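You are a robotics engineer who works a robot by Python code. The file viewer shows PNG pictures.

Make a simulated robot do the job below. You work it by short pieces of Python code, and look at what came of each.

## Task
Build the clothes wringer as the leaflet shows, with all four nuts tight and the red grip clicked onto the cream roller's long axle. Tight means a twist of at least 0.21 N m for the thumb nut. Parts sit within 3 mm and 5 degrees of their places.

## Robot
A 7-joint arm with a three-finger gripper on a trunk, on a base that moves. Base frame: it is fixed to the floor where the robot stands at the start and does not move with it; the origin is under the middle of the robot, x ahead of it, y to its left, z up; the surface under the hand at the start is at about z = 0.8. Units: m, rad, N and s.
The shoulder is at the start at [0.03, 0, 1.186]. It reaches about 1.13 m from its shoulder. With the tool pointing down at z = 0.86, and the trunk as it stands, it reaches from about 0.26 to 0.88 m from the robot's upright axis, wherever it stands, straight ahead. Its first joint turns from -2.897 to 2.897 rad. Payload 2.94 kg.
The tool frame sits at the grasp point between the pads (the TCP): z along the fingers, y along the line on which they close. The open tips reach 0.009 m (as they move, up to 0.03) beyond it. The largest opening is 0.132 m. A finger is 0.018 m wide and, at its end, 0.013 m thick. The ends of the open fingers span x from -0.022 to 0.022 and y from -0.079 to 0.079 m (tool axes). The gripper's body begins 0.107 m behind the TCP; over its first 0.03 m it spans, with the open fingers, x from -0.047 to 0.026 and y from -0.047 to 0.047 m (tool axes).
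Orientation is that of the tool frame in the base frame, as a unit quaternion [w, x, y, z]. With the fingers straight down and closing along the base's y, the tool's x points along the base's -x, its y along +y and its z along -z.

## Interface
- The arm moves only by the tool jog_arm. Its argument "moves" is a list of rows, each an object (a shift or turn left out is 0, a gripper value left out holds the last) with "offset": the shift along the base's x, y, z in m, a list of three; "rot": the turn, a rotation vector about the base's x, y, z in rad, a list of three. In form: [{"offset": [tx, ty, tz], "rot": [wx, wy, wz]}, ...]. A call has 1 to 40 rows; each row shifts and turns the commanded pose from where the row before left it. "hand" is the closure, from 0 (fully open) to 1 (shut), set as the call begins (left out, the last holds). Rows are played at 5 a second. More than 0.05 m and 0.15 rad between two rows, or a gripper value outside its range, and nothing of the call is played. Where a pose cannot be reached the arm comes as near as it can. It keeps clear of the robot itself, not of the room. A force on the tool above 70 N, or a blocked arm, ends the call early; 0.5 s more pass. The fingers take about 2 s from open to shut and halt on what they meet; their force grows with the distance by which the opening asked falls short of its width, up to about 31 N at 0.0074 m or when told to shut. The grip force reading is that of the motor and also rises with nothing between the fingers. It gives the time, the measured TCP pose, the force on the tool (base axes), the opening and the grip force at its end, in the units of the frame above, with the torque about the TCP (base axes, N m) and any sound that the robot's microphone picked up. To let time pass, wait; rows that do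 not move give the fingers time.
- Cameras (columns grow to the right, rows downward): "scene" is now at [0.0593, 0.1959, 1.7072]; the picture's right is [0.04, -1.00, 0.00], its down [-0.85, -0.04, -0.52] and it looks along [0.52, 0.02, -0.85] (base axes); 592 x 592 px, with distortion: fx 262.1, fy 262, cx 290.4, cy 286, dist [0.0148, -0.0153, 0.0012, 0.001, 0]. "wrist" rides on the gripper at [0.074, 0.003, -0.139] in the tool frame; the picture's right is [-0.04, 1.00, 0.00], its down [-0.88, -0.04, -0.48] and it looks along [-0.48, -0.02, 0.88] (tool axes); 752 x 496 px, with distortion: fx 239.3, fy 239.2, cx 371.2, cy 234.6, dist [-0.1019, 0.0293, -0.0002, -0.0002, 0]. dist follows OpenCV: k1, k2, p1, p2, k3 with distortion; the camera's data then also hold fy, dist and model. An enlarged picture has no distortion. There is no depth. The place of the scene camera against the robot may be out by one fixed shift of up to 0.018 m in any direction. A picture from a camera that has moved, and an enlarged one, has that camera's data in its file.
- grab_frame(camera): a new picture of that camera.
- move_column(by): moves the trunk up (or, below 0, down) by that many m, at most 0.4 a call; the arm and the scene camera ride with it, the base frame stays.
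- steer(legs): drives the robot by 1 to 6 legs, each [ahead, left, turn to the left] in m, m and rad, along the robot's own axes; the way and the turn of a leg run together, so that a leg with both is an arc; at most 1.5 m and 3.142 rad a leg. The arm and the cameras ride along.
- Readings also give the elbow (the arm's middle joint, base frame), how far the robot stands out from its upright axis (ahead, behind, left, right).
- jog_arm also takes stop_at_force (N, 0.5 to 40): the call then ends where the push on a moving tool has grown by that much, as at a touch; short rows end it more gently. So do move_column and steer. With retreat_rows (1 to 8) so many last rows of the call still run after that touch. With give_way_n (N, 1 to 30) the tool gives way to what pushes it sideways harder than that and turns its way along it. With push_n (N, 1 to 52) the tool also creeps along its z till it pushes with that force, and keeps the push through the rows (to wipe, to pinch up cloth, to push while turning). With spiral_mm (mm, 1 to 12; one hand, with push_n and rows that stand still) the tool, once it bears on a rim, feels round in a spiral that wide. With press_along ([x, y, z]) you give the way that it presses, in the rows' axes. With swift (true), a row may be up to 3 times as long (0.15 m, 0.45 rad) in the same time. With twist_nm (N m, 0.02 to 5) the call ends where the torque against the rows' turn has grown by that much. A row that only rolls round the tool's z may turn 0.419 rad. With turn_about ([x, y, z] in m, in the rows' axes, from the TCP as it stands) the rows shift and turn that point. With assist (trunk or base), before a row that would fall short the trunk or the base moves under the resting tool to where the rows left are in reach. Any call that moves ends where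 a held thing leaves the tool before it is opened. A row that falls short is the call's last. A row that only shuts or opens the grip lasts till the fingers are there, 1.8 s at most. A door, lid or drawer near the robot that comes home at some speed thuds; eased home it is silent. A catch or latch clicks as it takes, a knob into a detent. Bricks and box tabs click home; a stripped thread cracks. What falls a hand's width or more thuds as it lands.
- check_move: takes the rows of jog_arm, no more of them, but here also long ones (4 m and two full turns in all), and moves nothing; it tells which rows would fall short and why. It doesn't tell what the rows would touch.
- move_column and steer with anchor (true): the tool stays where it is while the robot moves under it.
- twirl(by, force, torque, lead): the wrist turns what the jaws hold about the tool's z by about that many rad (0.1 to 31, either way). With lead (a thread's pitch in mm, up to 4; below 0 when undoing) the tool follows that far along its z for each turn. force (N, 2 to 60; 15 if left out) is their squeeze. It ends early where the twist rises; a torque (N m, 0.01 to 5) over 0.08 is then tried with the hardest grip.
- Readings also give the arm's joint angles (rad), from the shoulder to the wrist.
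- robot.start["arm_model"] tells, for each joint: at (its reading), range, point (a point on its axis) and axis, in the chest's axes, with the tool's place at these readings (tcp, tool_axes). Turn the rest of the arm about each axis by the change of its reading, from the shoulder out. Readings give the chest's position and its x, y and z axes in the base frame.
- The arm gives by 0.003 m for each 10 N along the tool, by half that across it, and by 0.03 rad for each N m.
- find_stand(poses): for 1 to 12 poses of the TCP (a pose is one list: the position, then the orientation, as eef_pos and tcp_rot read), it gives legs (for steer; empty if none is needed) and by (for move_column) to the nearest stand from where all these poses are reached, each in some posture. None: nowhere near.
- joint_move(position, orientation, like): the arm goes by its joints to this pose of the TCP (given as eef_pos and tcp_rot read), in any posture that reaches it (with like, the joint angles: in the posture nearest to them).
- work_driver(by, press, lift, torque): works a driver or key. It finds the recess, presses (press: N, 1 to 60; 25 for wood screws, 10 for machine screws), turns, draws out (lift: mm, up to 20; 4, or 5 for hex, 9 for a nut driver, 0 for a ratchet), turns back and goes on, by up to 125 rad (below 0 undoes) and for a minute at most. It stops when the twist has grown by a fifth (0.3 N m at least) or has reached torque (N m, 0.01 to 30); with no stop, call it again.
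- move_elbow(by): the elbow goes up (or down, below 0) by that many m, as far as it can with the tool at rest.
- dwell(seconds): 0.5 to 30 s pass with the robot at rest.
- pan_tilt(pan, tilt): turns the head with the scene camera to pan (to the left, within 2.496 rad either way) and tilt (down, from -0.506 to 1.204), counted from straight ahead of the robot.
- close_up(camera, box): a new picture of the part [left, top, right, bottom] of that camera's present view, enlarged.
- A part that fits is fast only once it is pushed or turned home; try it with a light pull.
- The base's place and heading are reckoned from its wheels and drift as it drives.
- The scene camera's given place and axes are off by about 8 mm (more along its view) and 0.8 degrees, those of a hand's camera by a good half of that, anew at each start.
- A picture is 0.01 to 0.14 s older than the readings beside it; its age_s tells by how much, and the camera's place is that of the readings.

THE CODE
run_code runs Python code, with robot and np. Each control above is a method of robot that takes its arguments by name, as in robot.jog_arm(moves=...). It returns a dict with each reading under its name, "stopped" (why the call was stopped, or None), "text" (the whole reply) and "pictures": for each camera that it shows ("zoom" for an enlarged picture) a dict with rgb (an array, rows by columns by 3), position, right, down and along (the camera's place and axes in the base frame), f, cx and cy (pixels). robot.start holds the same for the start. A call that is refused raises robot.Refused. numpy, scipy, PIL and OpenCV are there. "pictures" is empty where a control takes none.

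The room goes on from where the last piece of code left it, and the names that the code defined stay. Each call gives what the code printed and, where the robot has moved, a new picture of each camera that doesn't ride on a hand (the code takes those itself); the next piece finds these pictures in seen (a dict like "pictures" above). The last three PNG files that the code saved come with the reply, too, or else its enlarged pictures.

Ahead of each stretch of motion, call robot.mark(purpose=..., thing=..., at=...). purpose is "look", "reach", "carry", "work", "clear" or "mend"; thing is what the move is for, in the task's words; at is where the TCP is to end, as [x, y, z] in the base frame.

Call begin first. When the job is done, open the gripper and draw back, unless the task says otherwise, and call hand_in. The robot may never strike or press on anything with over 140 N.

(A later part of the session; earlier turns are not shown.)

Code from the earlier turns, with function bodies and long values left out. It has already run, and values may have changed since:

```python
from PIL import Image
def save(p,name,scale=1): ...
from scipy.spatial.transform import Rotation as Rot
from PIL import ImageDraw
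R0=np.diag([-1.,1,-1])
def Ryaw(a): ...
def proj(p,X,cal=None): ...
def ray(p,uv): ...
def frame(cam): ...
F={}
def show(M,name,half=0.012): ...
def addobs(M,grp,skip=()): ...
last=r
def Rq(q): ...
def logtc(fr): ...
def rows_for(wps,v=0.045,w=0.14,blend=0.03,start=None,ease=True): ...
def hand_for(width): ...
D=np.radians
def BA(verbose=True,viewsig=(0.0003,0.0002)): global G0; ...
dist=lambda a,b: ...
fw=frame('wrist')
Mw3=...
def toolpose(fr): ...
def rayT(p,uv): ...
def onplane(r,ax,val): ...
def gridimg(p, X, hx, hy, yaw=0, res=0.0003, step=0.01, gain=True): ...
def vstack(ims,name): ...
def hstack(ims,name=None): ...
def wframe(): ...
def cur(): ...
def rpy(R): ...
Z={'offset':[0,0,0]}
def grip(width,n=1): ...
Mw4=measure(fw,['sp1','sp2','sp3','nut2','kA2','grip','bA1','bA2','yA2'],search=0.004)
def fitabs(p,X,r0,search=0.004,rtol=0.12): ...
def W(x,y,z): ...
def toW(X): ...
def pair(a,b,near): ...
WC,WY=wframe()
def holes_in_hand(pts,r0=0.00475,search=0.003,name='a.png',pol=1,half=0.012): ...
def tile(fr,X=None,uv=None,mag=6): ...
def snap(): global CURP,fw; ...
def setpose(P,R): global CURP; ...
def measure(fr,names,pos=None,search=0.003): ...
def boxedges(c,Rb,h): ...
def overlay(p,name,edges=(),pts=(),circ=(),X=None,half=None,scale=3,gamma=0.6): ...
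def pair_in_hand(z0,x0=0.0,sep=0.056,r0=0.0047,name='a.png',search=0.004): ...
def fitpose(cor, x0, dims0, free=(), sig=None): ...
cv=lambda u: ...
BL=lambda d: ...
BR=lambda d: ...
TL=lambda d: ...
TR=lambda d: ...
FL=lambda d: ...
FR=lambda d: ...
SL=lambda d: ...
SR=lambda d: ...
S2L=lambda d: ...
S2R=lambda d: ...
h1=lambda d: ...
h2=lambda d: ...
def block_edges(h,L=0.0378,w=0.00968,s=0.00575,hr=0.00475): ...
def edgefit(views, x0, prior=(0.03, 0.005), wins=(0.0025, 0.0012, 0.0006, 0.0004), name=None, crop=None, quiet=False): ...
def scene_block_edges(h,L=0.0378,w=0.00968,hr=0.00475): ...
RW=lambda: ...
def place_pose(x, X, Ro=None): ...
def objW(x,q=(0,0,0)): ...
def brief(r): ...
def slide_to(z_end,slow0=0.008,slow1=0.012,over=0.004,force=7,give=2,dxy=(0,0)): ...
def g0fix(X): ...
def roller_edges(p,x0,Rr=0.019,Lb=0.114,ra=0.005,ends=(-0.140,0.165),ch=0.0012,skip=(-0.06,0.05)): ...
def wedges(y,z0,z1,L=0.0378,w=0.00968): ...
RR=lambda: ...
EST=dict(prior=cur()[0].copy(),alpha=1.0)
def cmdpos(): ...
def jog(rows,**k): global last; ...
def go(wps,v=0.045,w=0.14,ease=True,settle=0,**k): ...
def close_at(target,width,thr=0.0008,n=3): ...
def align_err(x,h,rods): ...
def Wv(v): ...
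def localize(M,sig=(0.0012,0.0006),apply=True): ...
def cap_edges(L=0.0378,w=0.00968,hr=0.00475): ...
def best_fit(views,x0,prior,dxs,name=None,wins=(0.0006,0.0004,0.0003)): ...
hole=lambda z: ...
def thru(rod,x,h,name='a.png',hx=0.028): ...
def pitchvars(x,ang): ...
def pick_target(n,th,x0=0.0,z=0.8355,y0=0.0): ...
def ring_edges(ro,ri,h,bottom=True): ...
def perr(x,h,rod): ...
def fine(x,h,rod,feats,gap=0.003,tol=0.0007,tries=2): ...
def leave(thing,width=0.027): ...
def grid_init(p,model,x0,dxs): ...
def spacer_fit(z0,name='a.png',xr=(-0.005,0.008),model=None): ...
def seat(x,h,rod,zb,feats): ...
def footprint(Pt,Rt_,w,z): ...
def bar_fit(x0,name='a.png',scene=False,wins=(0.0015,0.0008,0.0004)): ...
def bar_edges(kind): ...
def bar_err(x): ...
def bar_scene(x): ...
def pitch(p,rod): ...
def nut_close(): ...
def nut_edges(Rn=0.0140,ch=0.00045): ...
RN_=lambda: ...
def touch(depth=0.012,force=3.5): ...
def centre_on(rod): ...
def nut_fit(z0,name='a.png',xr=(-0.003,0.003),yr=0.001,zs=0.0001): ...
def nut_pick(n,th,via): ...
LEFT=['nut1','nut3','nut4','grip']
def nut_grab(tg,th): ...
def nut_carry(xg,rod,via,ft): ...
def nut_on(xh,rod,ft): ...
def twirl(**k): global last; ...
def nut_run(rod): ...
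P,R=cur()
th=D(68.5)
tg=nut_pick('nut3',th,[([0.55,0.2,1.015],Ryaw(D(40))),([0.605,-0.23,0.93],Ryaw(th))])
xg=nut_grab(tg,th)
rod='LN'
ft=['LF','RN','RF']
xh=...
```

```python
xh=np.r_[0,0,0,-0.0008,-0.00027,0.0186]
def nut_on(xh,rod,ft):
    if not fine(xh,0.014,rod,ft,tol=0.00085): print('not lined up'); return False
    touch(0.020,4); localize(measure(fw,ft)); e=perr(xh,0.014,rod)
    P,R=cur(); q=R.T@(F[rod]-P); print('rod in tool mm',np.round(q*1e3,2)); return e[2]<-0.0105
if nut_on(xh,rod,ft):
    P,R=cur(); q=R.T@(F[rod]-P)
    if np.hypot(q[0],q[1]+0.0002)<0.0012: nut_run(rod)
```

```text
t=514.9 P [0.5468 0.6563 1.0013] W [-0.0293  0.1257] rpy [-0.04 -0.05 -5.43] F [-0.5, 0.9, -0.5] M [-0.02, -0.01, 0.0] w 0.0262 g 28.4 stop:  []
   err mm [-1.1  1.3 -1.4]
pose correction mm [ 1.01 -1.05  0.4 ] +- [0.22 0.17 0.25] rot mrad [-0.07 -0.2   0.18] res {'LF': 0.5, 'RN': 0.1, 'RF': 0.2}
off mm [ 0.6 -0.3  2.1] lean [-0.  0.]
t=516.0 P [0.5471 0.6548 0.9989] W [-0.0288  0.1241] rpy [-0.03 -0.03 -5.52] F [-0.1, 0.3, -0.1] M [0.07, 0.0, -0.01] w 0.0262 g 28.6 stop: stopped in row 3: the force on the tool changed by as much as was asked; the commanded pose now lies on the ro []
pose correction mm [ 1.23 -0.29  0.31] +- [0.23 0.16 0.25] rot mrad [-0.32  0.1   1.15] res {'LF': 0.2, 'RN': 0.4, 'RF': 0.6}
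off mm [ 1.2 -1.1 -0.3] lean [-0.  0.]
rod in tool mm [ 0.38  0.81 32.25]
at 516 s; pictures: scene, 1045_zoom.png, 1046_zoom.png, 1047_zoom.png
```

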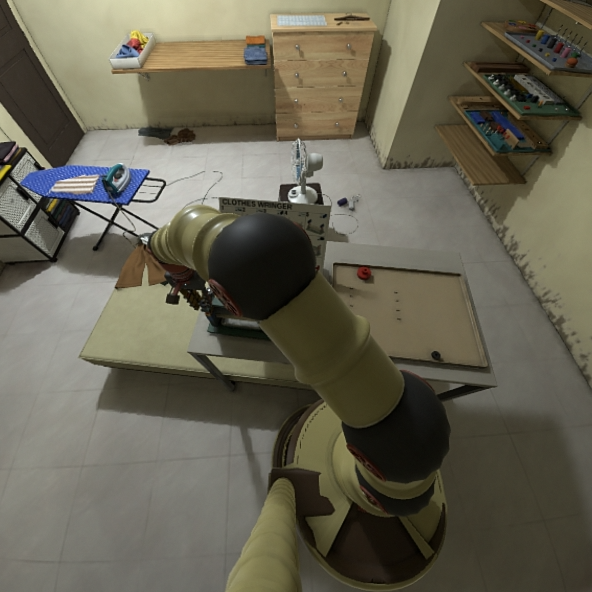

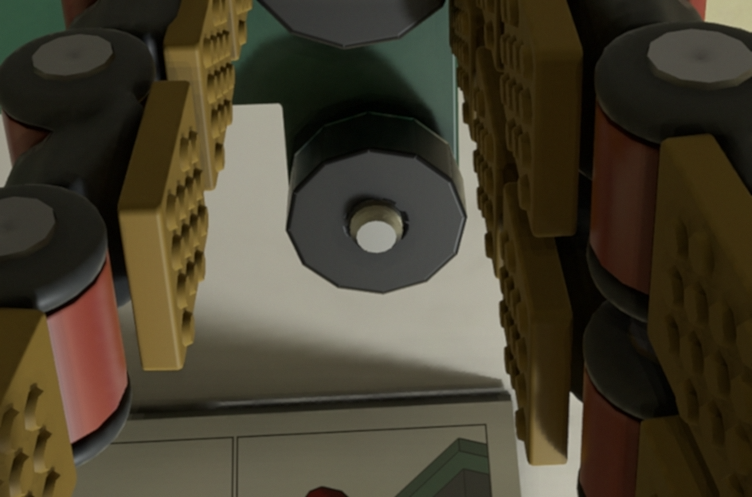

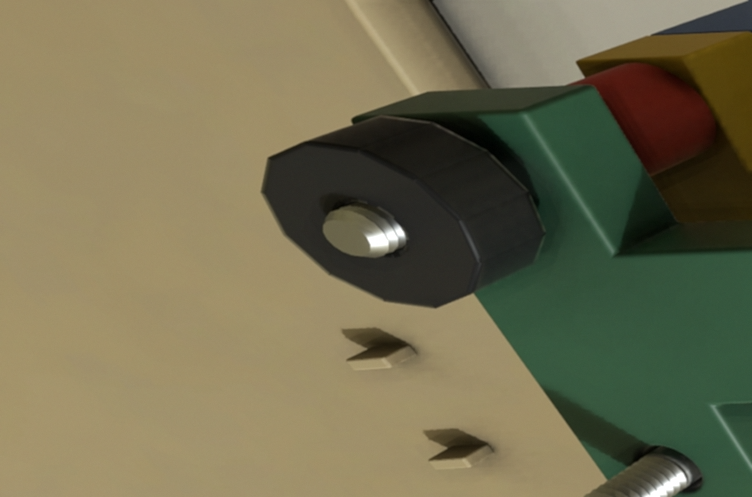

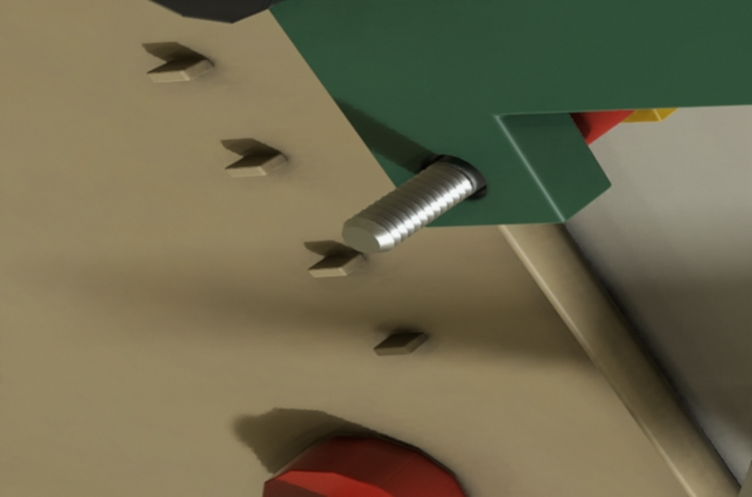

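```python
robot.mark(purpose='mend',thing='thumb nut',at=[float(F[rod][0]),float(F[rod][1]),0.988])
jog([{'offset':[float(v) for v in np.r_[Wv([-0.0012,0.0013]),0.001]]}]); localize(measure(fw,ft)); e=perr(xh,0.014,rod)
if np.linalg.norm(e[:2])<0.001:
    touch(0.018,4); localize(measure(fw,ft)); e=perr(xh,0.014,rod)
    P,R=cur(); q=R.T@(F[rod]-P); print('rod in tool mm',np.round(q*1e3,2))
    if e[2]<-0.0105 and np.hypot(q[0],q[1]+0.0002)<0.0012: nut_run(rod)
Image.new('RGB',(8,8)).save('n.png')
```

```text
t=516.6 P [0.5462 0.6567 1.0017] W [-0.0299  0.126 ] rpy [-0.17 -0.13 -5.51] F [-0.4, 0.1, 0.4] M [0.01, -0.01, 0.0] w 0.0262 g 28.8 stop:  []
   err mm [-1.   0.8  1.4]
pose correction mm [ 1.11 -0.11 -1.31] +- [0.24 0.17 0.28] rot mrad [1.15 0.08 0.8 ] res {'LF': 0.5, 'RN': 0.2, 'RF': 0.7}
off mm [0.  0.9 0.8] lean [-0.  0.]
t=518.8 P [0.5472 0.6564 0.9874] W [-0.0289  0.1258] rpy [-0.05 -0.07 -5.48] F [0.2, -1.1, 0.5] M [0.06, -0.02, -0.01] w 0.0262 g 28.8 stop: stopped in row 9: the force on the tool changed by as much as was asked; the commanded pose now lies on the ro []
pose correction mm [ 0.45 -0.73 -0.5 ] +- [0.22 0.17 0.25] rot mrad [ 1.04  0.11 -0.09] res {'LF': 0.7, 'RN': 0.4, 'RF': 0.6}
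off mm [  0.4   0.1 -12.7] lean [-0. -0.]
rod in tool mm [-0.39 -0.36 19.93]
{'clock': 578.6, 'fingers rolled': 17.279, 'strokes': 7, 'stopped': None, 'mean force': [-0.41, -0.13, -0.28], 'grip_width': 0.0388} [0.548  0.655  0.9841] [ -0.25  -0.06 -95.95] []
{'clock': 621.4, 'fingers rolled': 8.081, 'strokes': 5, 'stopped': 'the twist at the wrist rose to the torque asked for', 'mean force': [-0.04, 0.03, 0.51], 'grip_width': 0.0397} [0.5469 0.656  0.9822] [-0.12  0.51 26.75] []
total 25.36
at 621 s; pictures: scene, w.png, n.png
```

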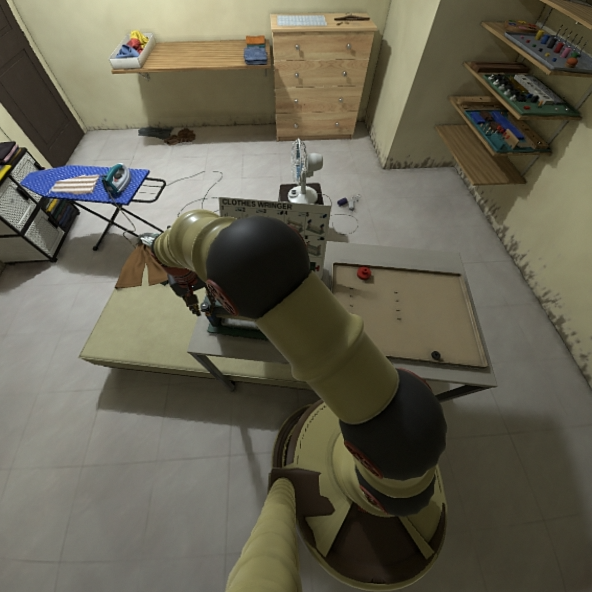

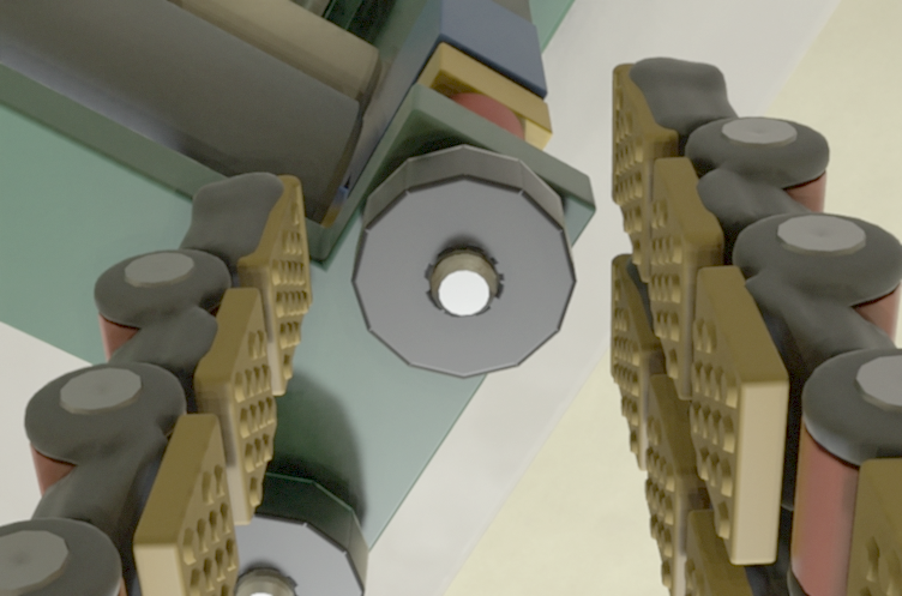

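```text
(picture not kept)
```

```python
P,R=cur(); robot.mark(purpose='clear',thing='thumb nut',at=[float(P[0]),float(P[1]),1.025])
th=D(-21); tg=nut_pick('nut1',th,[([0.52,0.33,1.035],Ryaw(D(8))),([0.47,-0.08,0.93],Ryaw(th))])
```

```text
t=626.8 P [ 0.462  -0.1392  0.8617] W [-0.0399 -0.6743] rpy [  0.47  -0.24 -20.76] F [0.6, 0.0, 1.2] M [-0.04, -0.02, -0.01] w 0.0397 g 0.1 stop:  []
   err mm [-0.6  0.6 -0.3]
no fix
[ 0.462  -0.1392  0.8617] [ 0.4626 -0.1397  0.834 ]
at 627 s; pictures: scene, a.png
```

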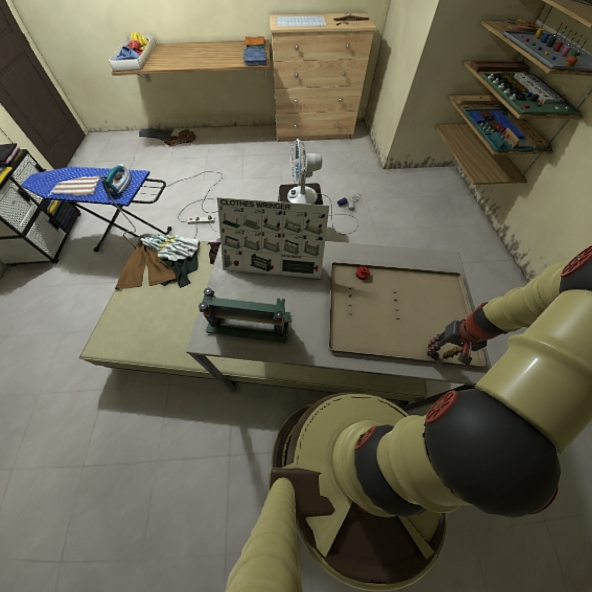

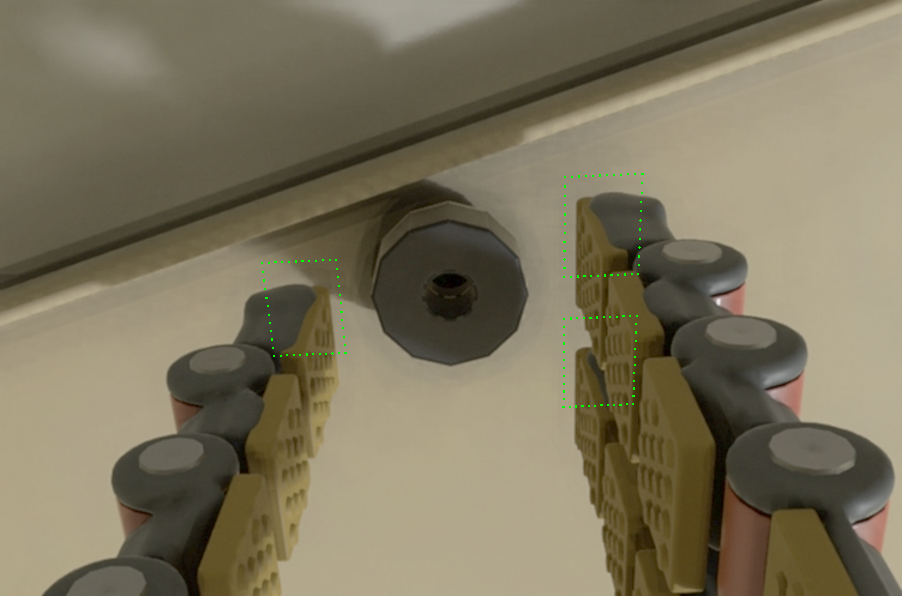

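```python
xg=nut_grab(tg,th); LEFT.remove('nut1')
rod='RF'; ft=['RN','LN','LF']
if xg is not None: xh=nut_carry(xg,rod,[([0.55,0.22,1.025],Ryaw(D(-10)))],ft)
```

```text
t=628.4 P [ 0.4629 -0.1402  0.8342] W [-0.0388 -0.6752] rpy [ -0.04   0.19 -21.35] F [0.2, 0.3, 0.6] M [0.01, 0.0, 0.03] w 0.0397 g 0.1 stop:  []
   err mm [ 0.3 -0.5  0.2]
in hand: rot deg [0.02 1.24 1.45] t mm [ 2.32  0.54 16.94] n [72] median res mm 0.037
t=629.5 P [ 0.4626 -0.1401  0.8347] W [-0.0392 -0.6751] rpy [  0.01   0.27 -21.36] F [-0.6, 0.6, 1.4] M [0.0, -0.01, -0.01] w 0.027 g 29.9 stop:  ['mean force: [-0.06, -0.12, 0.82]']
   err mm [ 1.3 -1.3  0.6]
in hand: rot deg [-0.02  1.37  1.93] t mm [ 0.62 -0.28 16.48] n [72] median res mm 0.041
t=633.9 P [0.5809 0.4049 1.0114] W [ 0.028  -0.1215] rpy [-0.2   0.02 -5.35] F [-0.1, 1.0, 0.1] M [0.04, -0.02, -0.01] w 0.027 g 30.0 stop:  []
   err mm [-0.3  3.   0.2]
pose correction mm [ 0.89 -0.65 -0.27] +- [0.14 0.15 0.29] rot mrad [-0.39 -0.49 -0.51] res {'RN': 0.1, 'LN': 0.6, 'LF': 0.5}
in hand: rot deg [-0.03 -0.05  1.56] t mm [-0.03 -0.22 17.79] n [72] median res mm 0.016
off mm [ 1.   2.4 12.6] lean [-0.   0.1]
at 634 s; pictures: scene, c.png, b.png, d.png
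```

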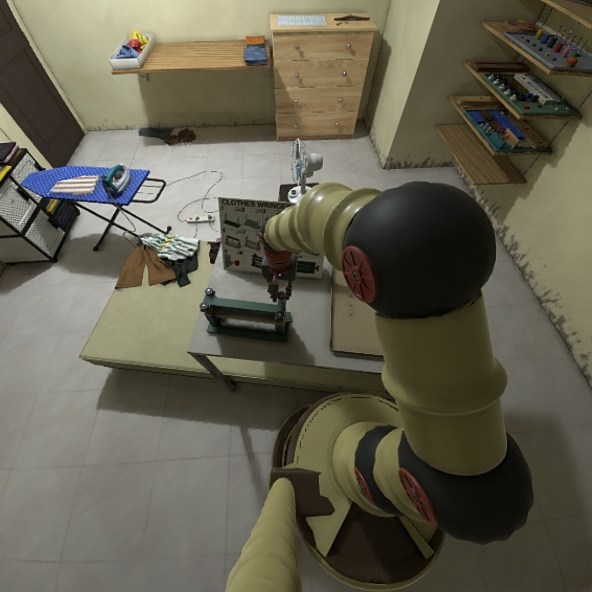

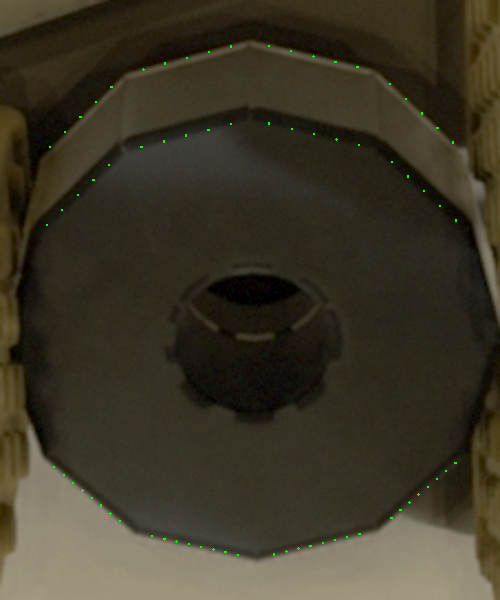

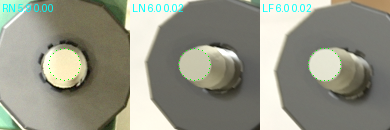

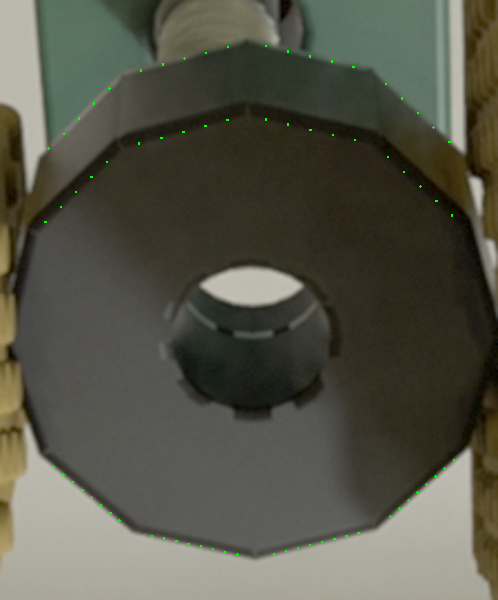

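```python
xh=np.r_[0,0,0,-0.00035,-0.00022,0.0185]
if nut_on(xh,rod,ft):
    P,R=cur(); q=R.T@(F[rod]-P)
    if np.hypot(q[0],q[1]+0.0002)<0.0012: nut_run(rod)
Image.new('RGB',(8,8)).save('n.png')
```

```text
t=635.4 P [0.5793 0.4005 1.0019] W [ 0.0269 -0.126 ] rpy [-0.25  0.05 -5.31] F [0.6, 0.0, -0.3] M [0.02, 0.02, 0.01] w 0.027 g 29.0 stop:  []
   err mm [-0.5  0.2 -0.4]
pose correction mm [ 0.85  0.25 -0.2 ] +- [0.14 0.15 0.29] rot mrad [-0.15 -0.53 -0.82] res {'RN': 0.2, 'LN': 0.6, 'LF': 0.6}
off mm [ 0.1 -1.3  2.4] lean [0.  0.1]
t=635.8 P [0.5799 0.4014 1.0018] W [ 0.0274 -0.1251] rpy [-0.27  0.03 -5.39] F [0.3, 0.3, 0.1] M [-0.03, -0.02, -0.03] w 0.027 g 29.6 stop:  []
   err mm [-0.2 -0.5 -0. ]
pose correction mm [0.31 0.16 0.14] +- [0.14 0.14 0.29] rot mrad [ 0.15 -0.45 -0.28] res {'RN': 0.1, 'LN': 0.5, 'LF': 0.6}
off mm [ 0.1 -0.5  2.7] lean [0.  0.1]
t=638.1 P [0.58   0.4019 0.9871] W [ 0.0274 -0.1245] rpy [-0.24  0.05 -5.39] F [0.2, -0.4, -0.1] M [0.02, 0.01, 0.01] w 0.027 g 30.3 stop: stopped in row 9: the force on the tool changed by as much as was asked; the commanded pose now lies on the ro []
pose correction mm [0.52 0.08 0.04] +- [0.14 0.14 0.29] rot mrad [-0.01 -0.02 -0.07] res {'RN': 0.2, 'LF': 0.0}
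off mm [  0.3  -0.  -12.1] lean [0.  0.1]
rod in tool mm [-0.08 -0.26 20.36]
{'clock': 696.8, 'fingers rolled': 17.802, 'strokes': 7, 'stopped': None, 'mean force': [-0.03, -0.03, -0.26], 'grip_width': 0.04} [0.5797 0.4019 0.9839] [   0.05   -0.21 -125.03] []
{'clock': 739.5, 'fingers rolled': 7.645, 'strokes': 5, 'stopped': 'the twist at the wrist rose to the torque asked for', 'mean force': [-0.28, -0.23, -0.58], 'grip_width': 0.039} [0.5805 0.4013 0.9823] [ 0.25  0.5  30.08] []
total 25.447
at 740 s; pictures: scene, w.png, n.png
```

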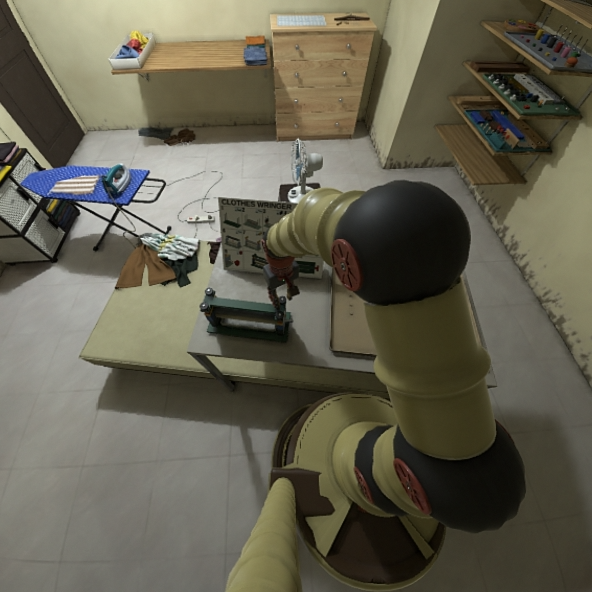

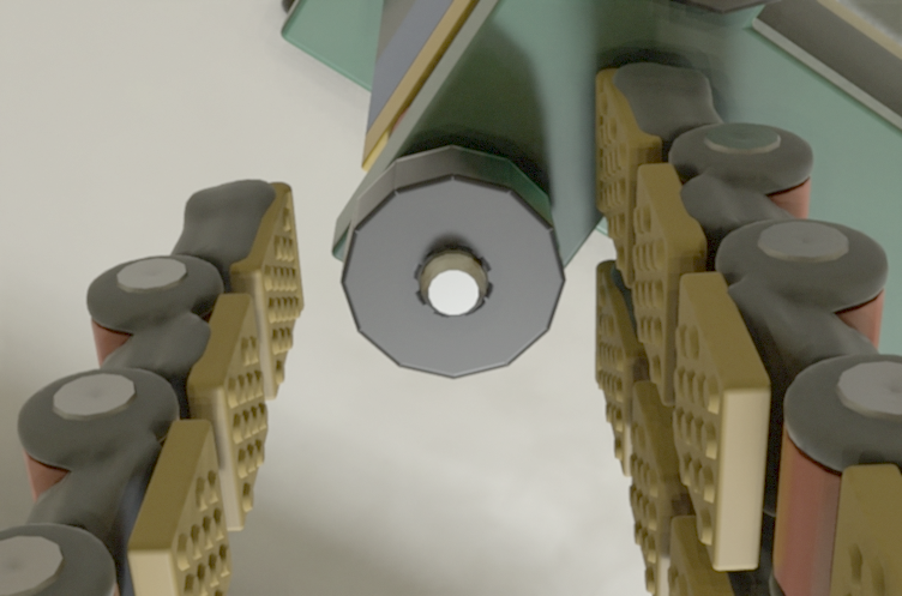

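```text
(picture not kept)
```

```python
G=F['grip']
fs=frame('scene'); pg=tile(fs,X=G)
rows=[]
for z in(0.8173,0.8193,0.8213):
    rows.append(hstack([gridimg(p,np.r_[G[:2],z],0.04,0.04,0,res=0.00022) for p in(pg,Mw4['grip']['p'],Mw3['grip']['p'])]))
vstack(rows,'a.png'); overlay(Mw4['grip']['p'],'b.png',scale=1.3)
```

```text
at 740 s; pictures: a.png, b.png
```

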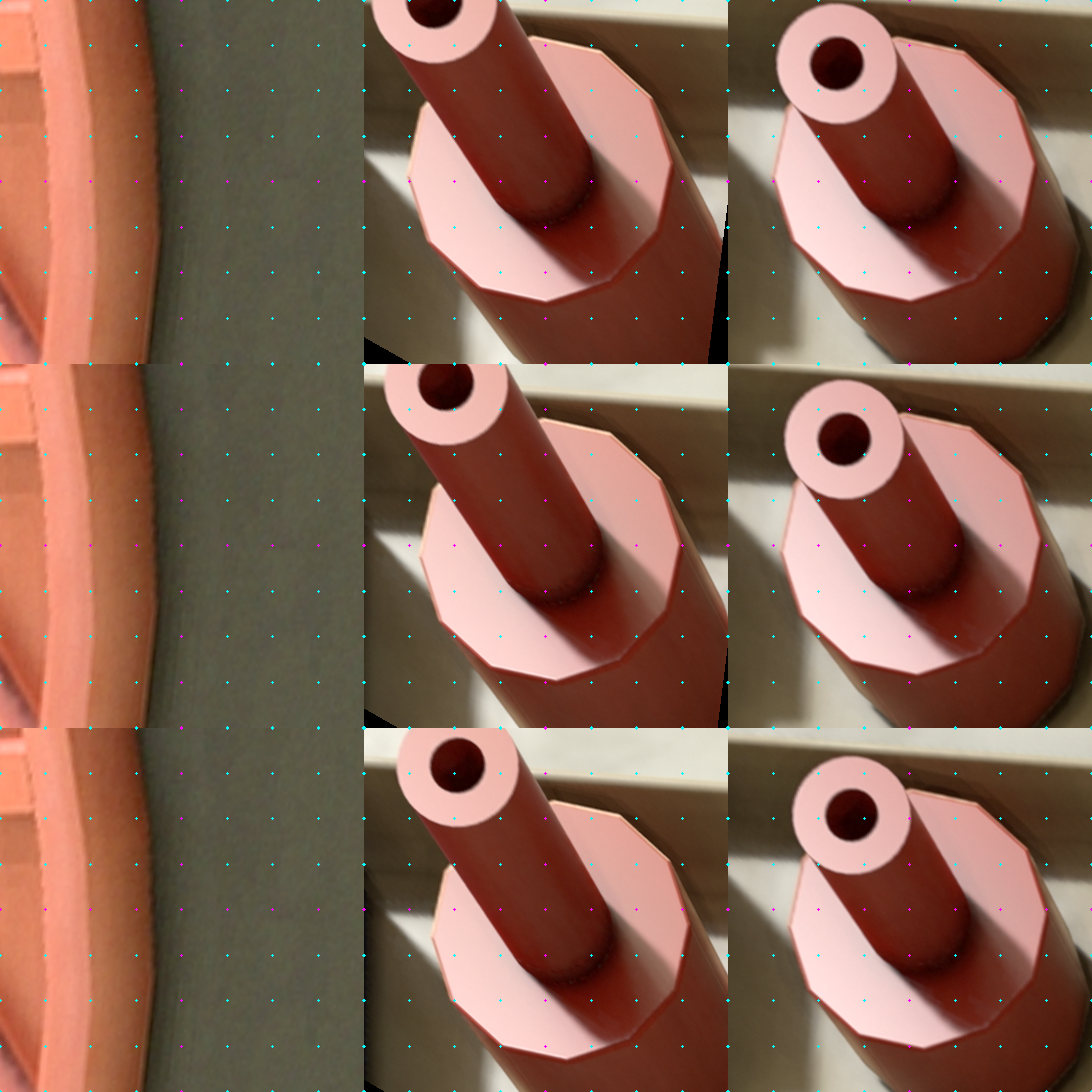

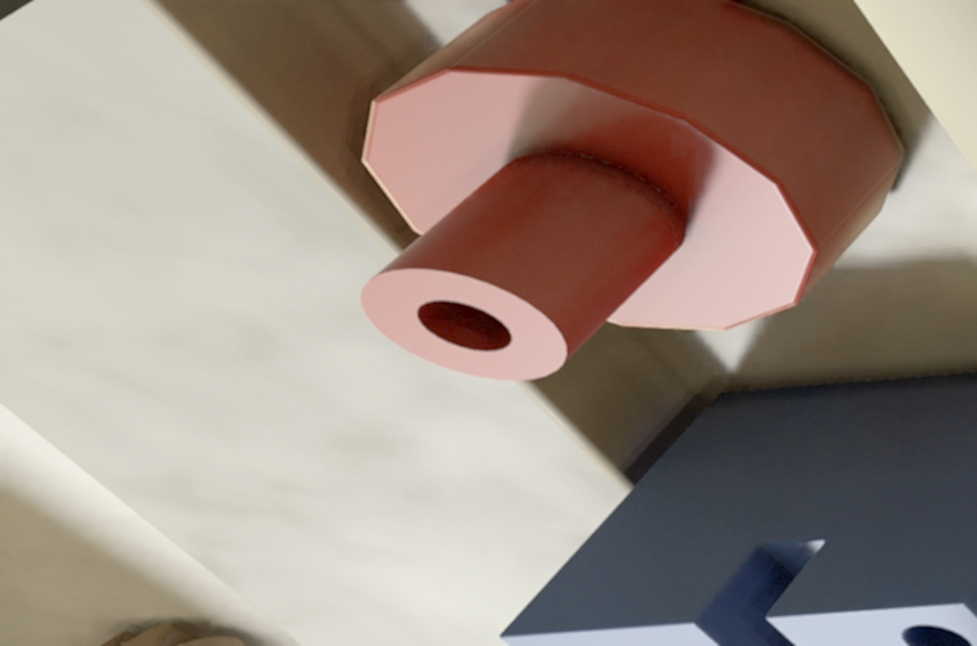

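```python
Rx=lambda a:Rot.from_rotvec([a,0,0]).as_matrix(); Ry=lambda a:Rot.from_rotvec([0,a,0]).as_matrix(); Rz=lambda a:Rot.from_rotvec([0,0,a]).as_matrix()
FLOOR=0.8013; tl=D(22); thg=D(-11)
Rpick=Rz(thg)@Ry(-tl)@R0
Tp=np.r_[G[:2]+0.0025*np.array([np.cos(thg),np.sin(thg)]),FLOOR+0.0015+0.022*np.sin(tl)]
Ppick=Tp-Rpick@np.array([0,0,0.0285]); Cg=np.r_[G[:2],FLOOR+0.009]; qg=Rpick.T@(Cg-Ppick); print(Ppick,qg)
Rput=Rz(WY)@np.c_[(0,-np.sin(tl),np.cos(tl)),(-1,0,0),(0,-np.cos(tl),-np.sin(tl))]; print(np.linalg.det(Rput),Rput@Rpick.T@[0,0,1])
Cput=np.array([0.57,-0.07,FLOOR+0.028]); Pput=Cput-Rput@qg
P,R=cur()
wp1=[([P[0],P[1],1.025],Ryaw(D(rpy(R)[2]))),([0.64,0.22,1.015],Rz(D(10))@Ry(D(-6))@R0),(Ppick+[-0.03,0.005,0.09],Rpick),(Ppick+[0,0,0.04],Rpick,0.025)]
def rows_plain(wps):
    Pa,Ra=cur(); out=[]
    for w in wps:
        Rb=Ra if w[1] is None else w[1]; out.append({'offset':[float(v) for v in np.array(w[0])-Pa],'rot':[float(v) for v in Rot.from_matrix(Rb@Ra.T).as_rotvec()]}); Pa,Ra=np.array(w[0]),Rb
    return out
Cins=W(0,-0.1725,0.859)
rest=[(Ppick,Rpick),(Ppick+[0,0,0.08],Rpick),(Pput+[0,0,0.08],Rput),(Pput,Rput),(Cput+[0,0,0.015],RR()),(Cput+[0,0,0.08],RR()),(W(0,-0.215,0.90),RR()),(Cins+[0,0,0.015],RR())]
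print(robot.check_move(moves=rows_plain(wp1+rest))['text'])
```

```text
[0.7917 0.0763 0.8375] [0.0026 0.     0.0283]
1.0 [0.0929 0.9957 0.    ]
every row is in reach
at 740 s; pictures: scene
```

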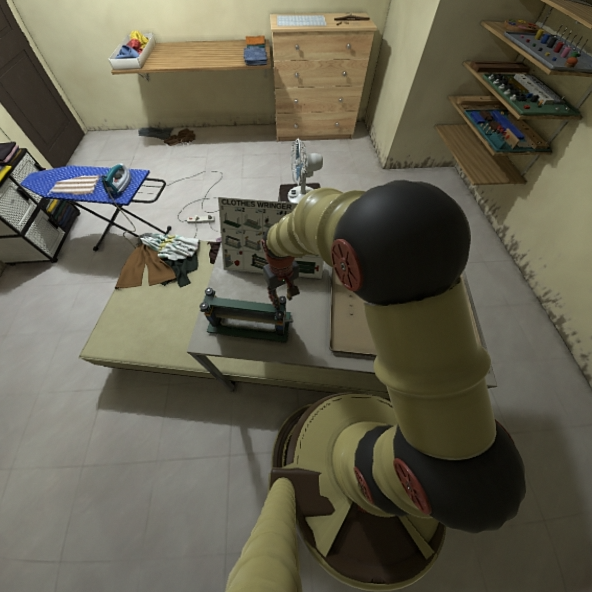

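```python
robot.mark(purpose='reach',thing='red grip',at=[float(v) for v in Ppick])
go(wp1,settle=1); print(last['joint angles'])
def poly(Rn,z,a0,ks,n=5):
    pts=[];tan=[]
    for k in ks:
        a,b=a0+k*np.pi/6,a0+(k+1)*np.pi/6; A=np.array([Rn*np.cos(a),Rn*np.sin(a),z]); B=np.array([Rn*np.cos(b),Rn*np.sin(b),z])
        for t in np.linspace(0.1,0.9,n): pts.append(A+t*(B-A)); tan.append((B-A)/np.linalg.norm(B-A))
    return np.array(pts),np.array(tan)
def circ(r,z,a=None):
    a=np.linspace(0,2*np.pi,24,endpoint=False) if a is None else np.array(a); return np.c_[r*np.cos(a),r*np.sin(a),0*a+z],np.c_[-np.sin(a),np.cos(a),0*a]
def cat(*m): return np.concatenate([a for a,b in m]),np.concatenate([b for a,b in m])
# grip frame: origin mid-disc, z along the hub, flats facing +-x and +-y
def show_grip(p,C,Rg,name,scale=1.3):
    q,_=cat(poly(0.029,0.009,D(15),range(12),6),poly(0.029,-0.009,D(15),range(12),6),circ(0.012,0.027),circ(0.0055,0.027),circ(0.012,0.009))
    im=overlay(p,None,scale=scale); d=ImageDraw.Draw(im)
    for u in (proj(p,C+q@Rg.T)+0.5)*scale-0.5: d.ellipse([u[0]-.8,u[1]-.8,u[0]+.8,u[1]+.8],fill=(0,255,0))
    if name: im.save(name)
    return im
M=measure(fw,['grip']); print((M['grip']['X']-G)*1e3,M['grip']['res'])
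show_grip(tile(fw,X=Cg+[0,0,0.008],mag=4),Cg,Rz(thg),'a.png')
fs=frame('scene'); save(tile(fs,X=W(0,-0.03,0.89),mag=5.5),'s.png',1.6)
```

```text
t=743.6 P [0.7935 0.0765 0.8785] W [ 0.2702 -0.4287] rpy [  0.03 -21.64 -11.1 ] F [-0.1, 0.6, 0.4] M [0.03, -0.02, 0.0] w 0.039 g 0.1 stop:  []
   err mm [1.8 0.2 1. ]
[0.155, 0.38, 0.717, 1.484, -0.07, 0.178, 0.103]
[ 1.638  -0.3421  0.    ] 0.002961013556862773
at 744 s; pictures: scene, a.png, s.png
```

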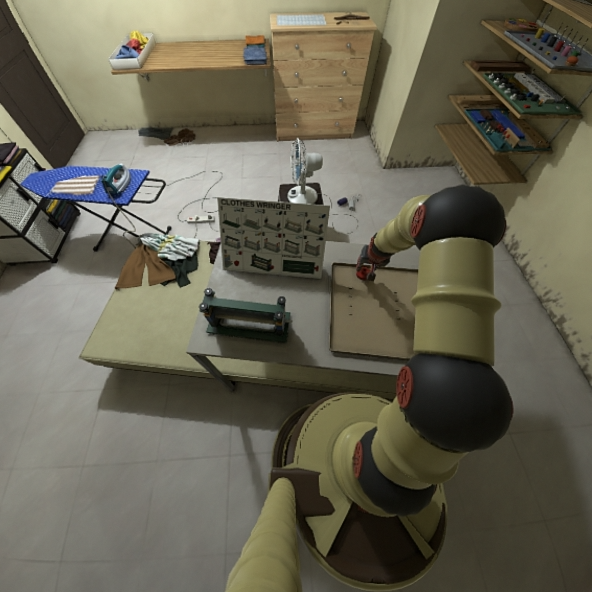

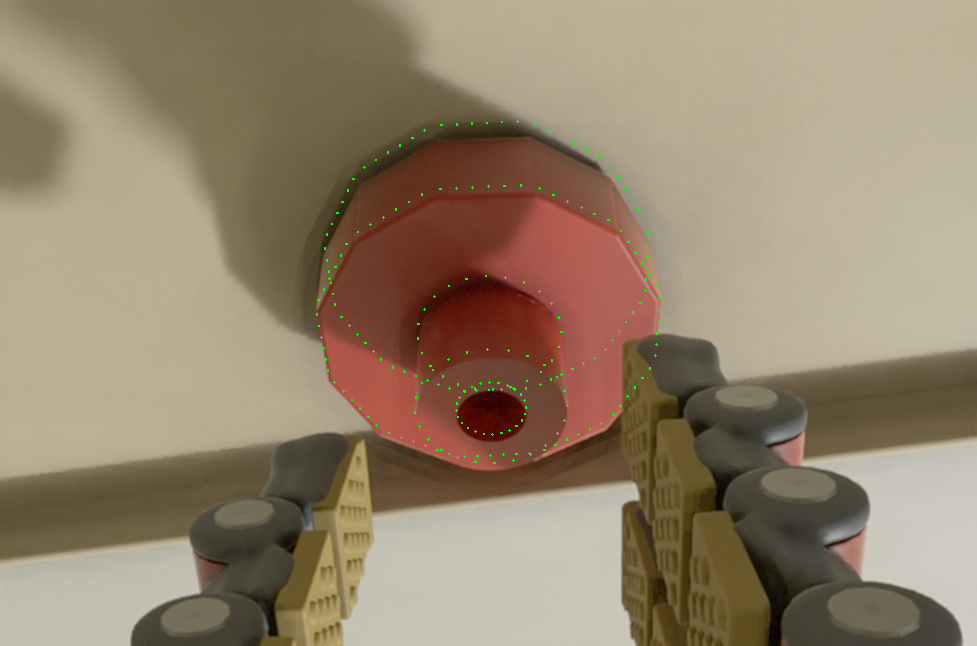

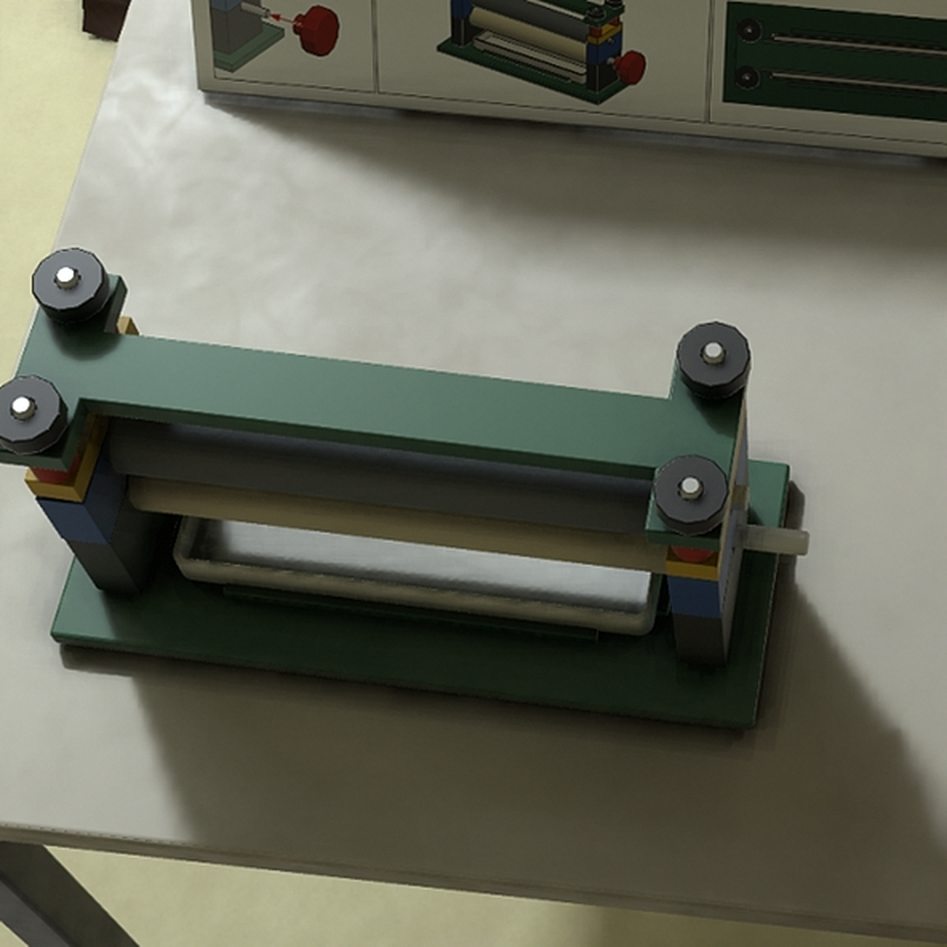

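```python
fs_clear=fs; ps_clear=tile(fs,X=W(0,-0.15,0.86),mag=6)
P,R=cur(); setpose(P-[0.0014,-0.0003,0.0005],R); EST['alpha']=0.6
go([(Ppick+[0,0,0.03],Rpick,0.004),(Ppick+[0,0,0.008],None,0.006),(Ppick,None,0.004)],hand=hand_for(0.068),stop_at_force=4,ease=False)
show_grip(tile(fw,X=Cg+[0,0,0.008],mag=3.2),Cg,Rz(thg),'a.png'); print(last['joint angles'])
```

```text
t=746.3 P [0.7924 0.077  0.8382] W [ 0.2691 -0.4283] rpy [  0.09 -22.03 -11.1 ] F [0.7, 0.1, -0.4] M [0.01, -0.01, 0.05] w 0.068 g 0.1 stop: stopped in row 9: the force on the tool changed by as much as was asked; the commanded pose now lies on the ro []
[0.155, 0.442, 0.749, 1.45, -0.101, 0.112, 0.136]
at 746 s; pictures: scene, a.png
```

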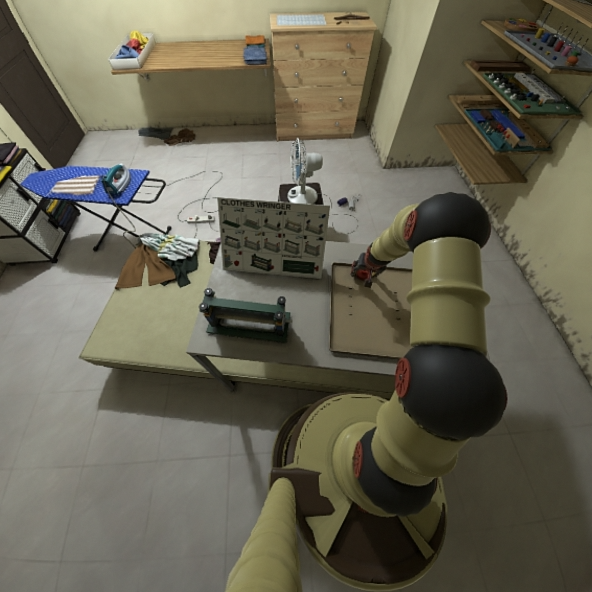

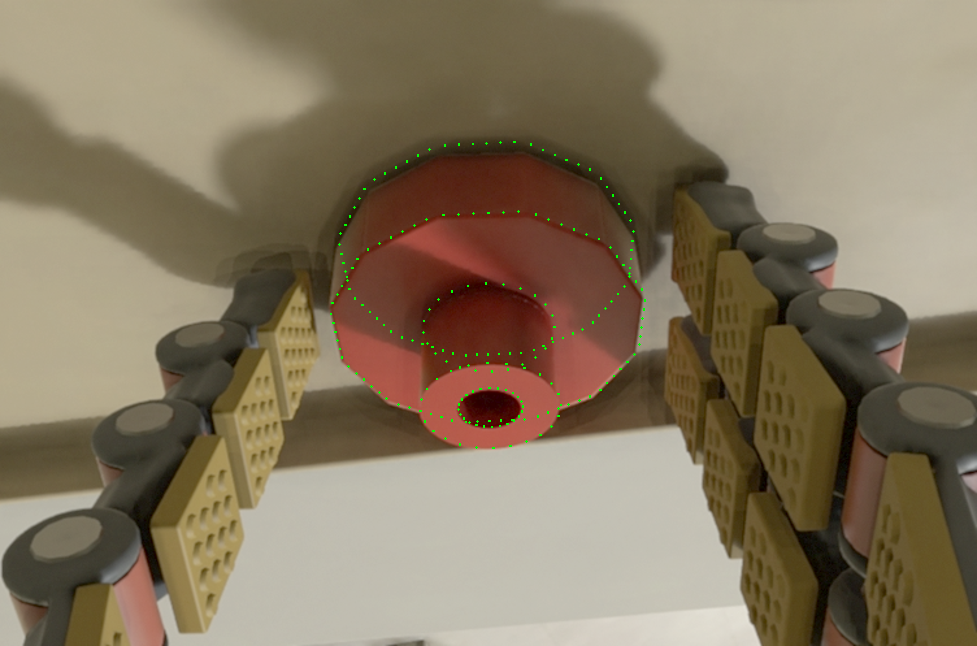

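```python
jog([{'offset':[0,0,0.0007]},Z,Z,Z,Z],hand=hand_for(0.040))
P,R=cur()
# model in the tool frame for the fit (grip frame x = towards the far side)
Rg0=R.T@Rz(thg)
def grip_model(Rg0,parts):
    q,t=cat(*parts); return q@Rg0.T,t@Rg0.T
GM1=grip_model(Rg0,[poly(0.0288,0.009,D(15),[3,4,5,6,7],6),poly(0.029,0.009,D(15),[0,1,9,10],4),circ(0.012,0.027),circ(0.0055,0.027)])
pw=tile(fw,uv=(372,215),mag=3.2); xg=edgefit([(pw,GM1)],np.r_[0,0,0,R.T@(Cg-P)],prior=(0.02,0.002),name='a.png')
robot.mark(purpose='carry',thing='red grip (stand it on its rim to regrip)',at=[float(v) for v in Pput])
go([(P+[0,0,0.03],None)],v=0.012)
pw=tile(fw,uv=(372,215),mag=3.2); x1=edgefit([(pw,GM1)],xg,prior=(0.05,0.002),name='b.png')
```

```text
t=748.0 P [0.7924 0.0774 0.8396] W [ 0.2691 -0.428 ] rpy [  0.1  -22.02 -11.11] F [-0.1, 0.7, 1.1] M [0.04, 0.02, 0.02] w 0.057 g 30.7 stop:  ['mean force: [0.37, -0.71, 0.73]']
   err mm [-0.   0.4  0.7]
in hand: rot deg [ 0.22 -0.41  0.95] t mm [ 2.58 -0.11 31.28] n [92] median res mm 0.052
t=749.3 P [0.7929 0.0762 0.87  ] W [ 0.2696 -0.4291] rpy [  0.09 -21.96 -11.09] F [0.9, 0.3, -0.7] M [-0.02, -0.01, 0.01] w 0.057 g 31.3 stop:  []
   err mm [ 0.4 -1.2  0.4]
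in hand: rot deg [0.54 0.61 1.06] t mm [ 4.18 -0.19 29.31] n [90] median res mm 0.035
at 749 s; pictures: scene, a.png, b.png
```

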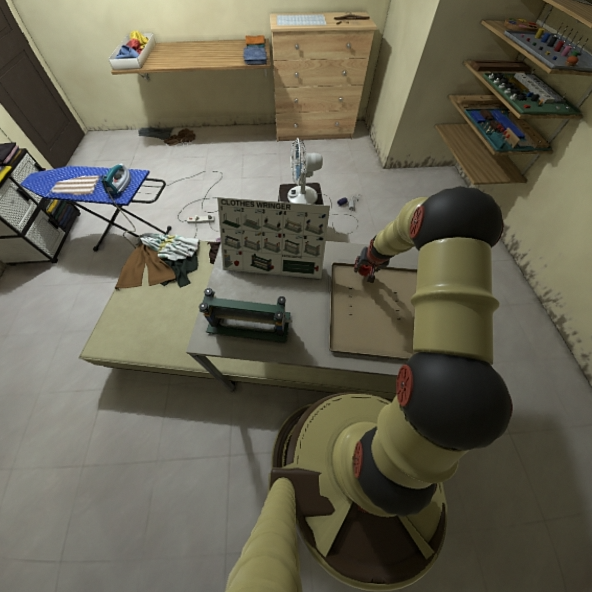

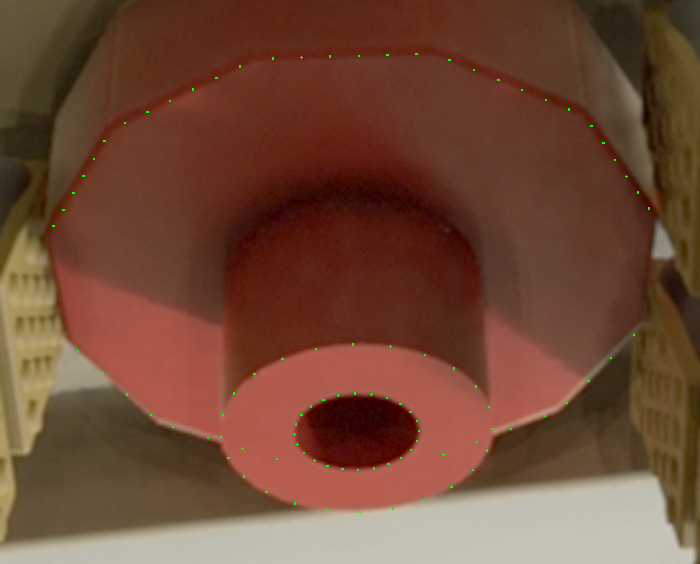

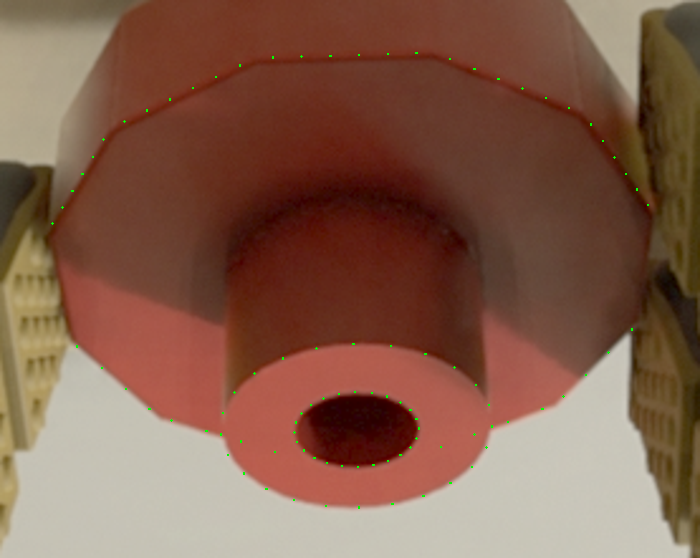

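```python
import inspect
print(cur()); print(Rpick, Rput, Cput, Pput, qg, x1)
fs=frame('scene'); fw=frame('wrist')
from PIL import Image
Image.fromarray(fs['rgb']).save('s.png'); Image.fromarray(fw['rgb']).save('w.png')
```

```text
(array([0.7929, 0.0762, 0.87  ]), array([[-0.9102,  0.1917,  0.3672],
       [ 0.1784,  0.9814, -0.0703],
       [-0.3739,  0.0015, -0.9275]]))
[[-0.9101  0.1908  0.3677]
 [ 0.1769  0.9816 -0.0715]
 [-0.3746  0.     -0.9272]] [[-0.0348 -0.9957 -0.0862]
 [-0.373   0.0929 -0.9232]
 [ 0.9272  0.     -0.3746]] [ 0.57   -0.07    0.8293] [ 0.5725 -0.043   0.8375] [0.0026 0.     0.0283] [ 0.0095  0.0106  0.0185  0.0042 -0.0002  0.0293]
at 749 s; pictures: s.png, w.png
```

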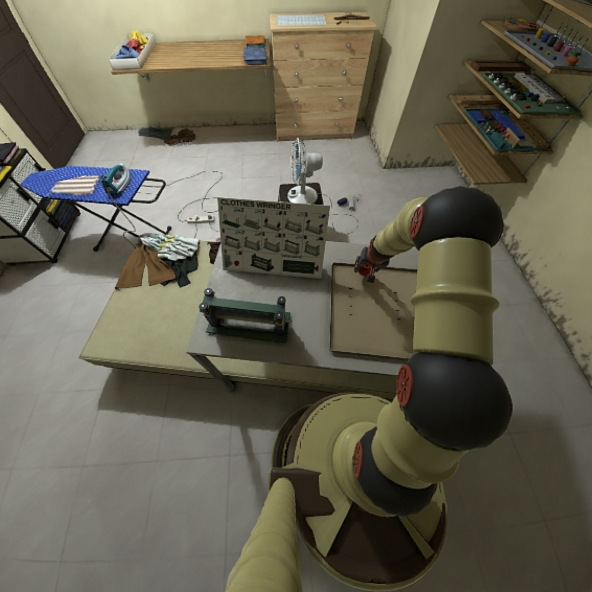

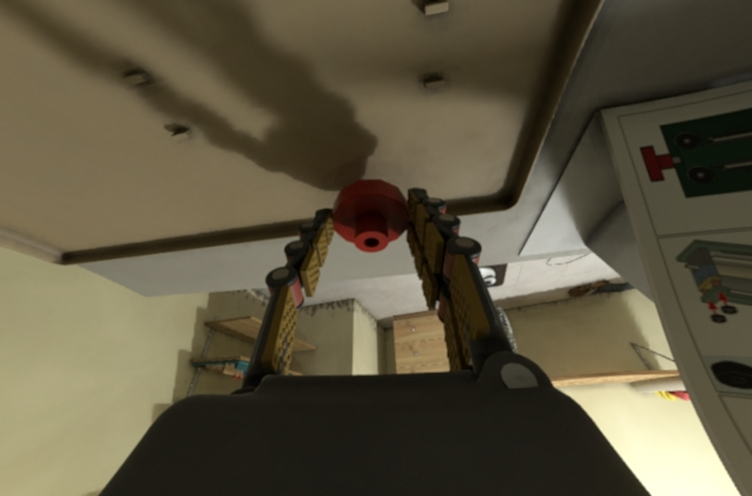

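```python
P,R=cur()
wps=[(P+[0,0,0.05],None),(Pput+[0,0,0.08],Rput),(Pput+[0,0,0.022],None,0.02)]
rows=rows_for(wps,0.045,0.14,start=(cmdpos(),R))
print(len(rows))
r=robot.check_move(moves=rows); print(r['text'])
print(last['text'])
```

```text
21
every row is in reach
clock: 749.3
eef_pos: [0.792, 0.0763, 0.8703]
tcp_rot: [0.19, 0.095, 0.977, -0.018]
contact_force: [0.9, 0.3, -0.7]
moment: [-0.02, -0.01, 0.01]
grip_width: 0.057
grasp_force: 31.3
joint angles: [0.157, 0.389, 0.726, 1.482, -0.072, 0.155, 0.106]
elbow: [0.4407, 0.1318, 1.4533]
joints allow a turn about the tool's z of: [2.793, -3.316]
trunk travel left (down, up): [-0.25, 0.29]
robot x, y, heading: [0.1126, 0.1785, 0.0]
stands out: [0.719, 0.301, 0.274, 0.27]
chest position: [0.1176, 0.182, 1.1866]
chest axes: [[1.0, 0.0002, -0.0052], [-0.0002, 1.0, -0.0001], [0.0052, 0.0001, 1.0]]
head pan, tilt: [0.042, 1.018]
at 749 s; pictures: scene
```

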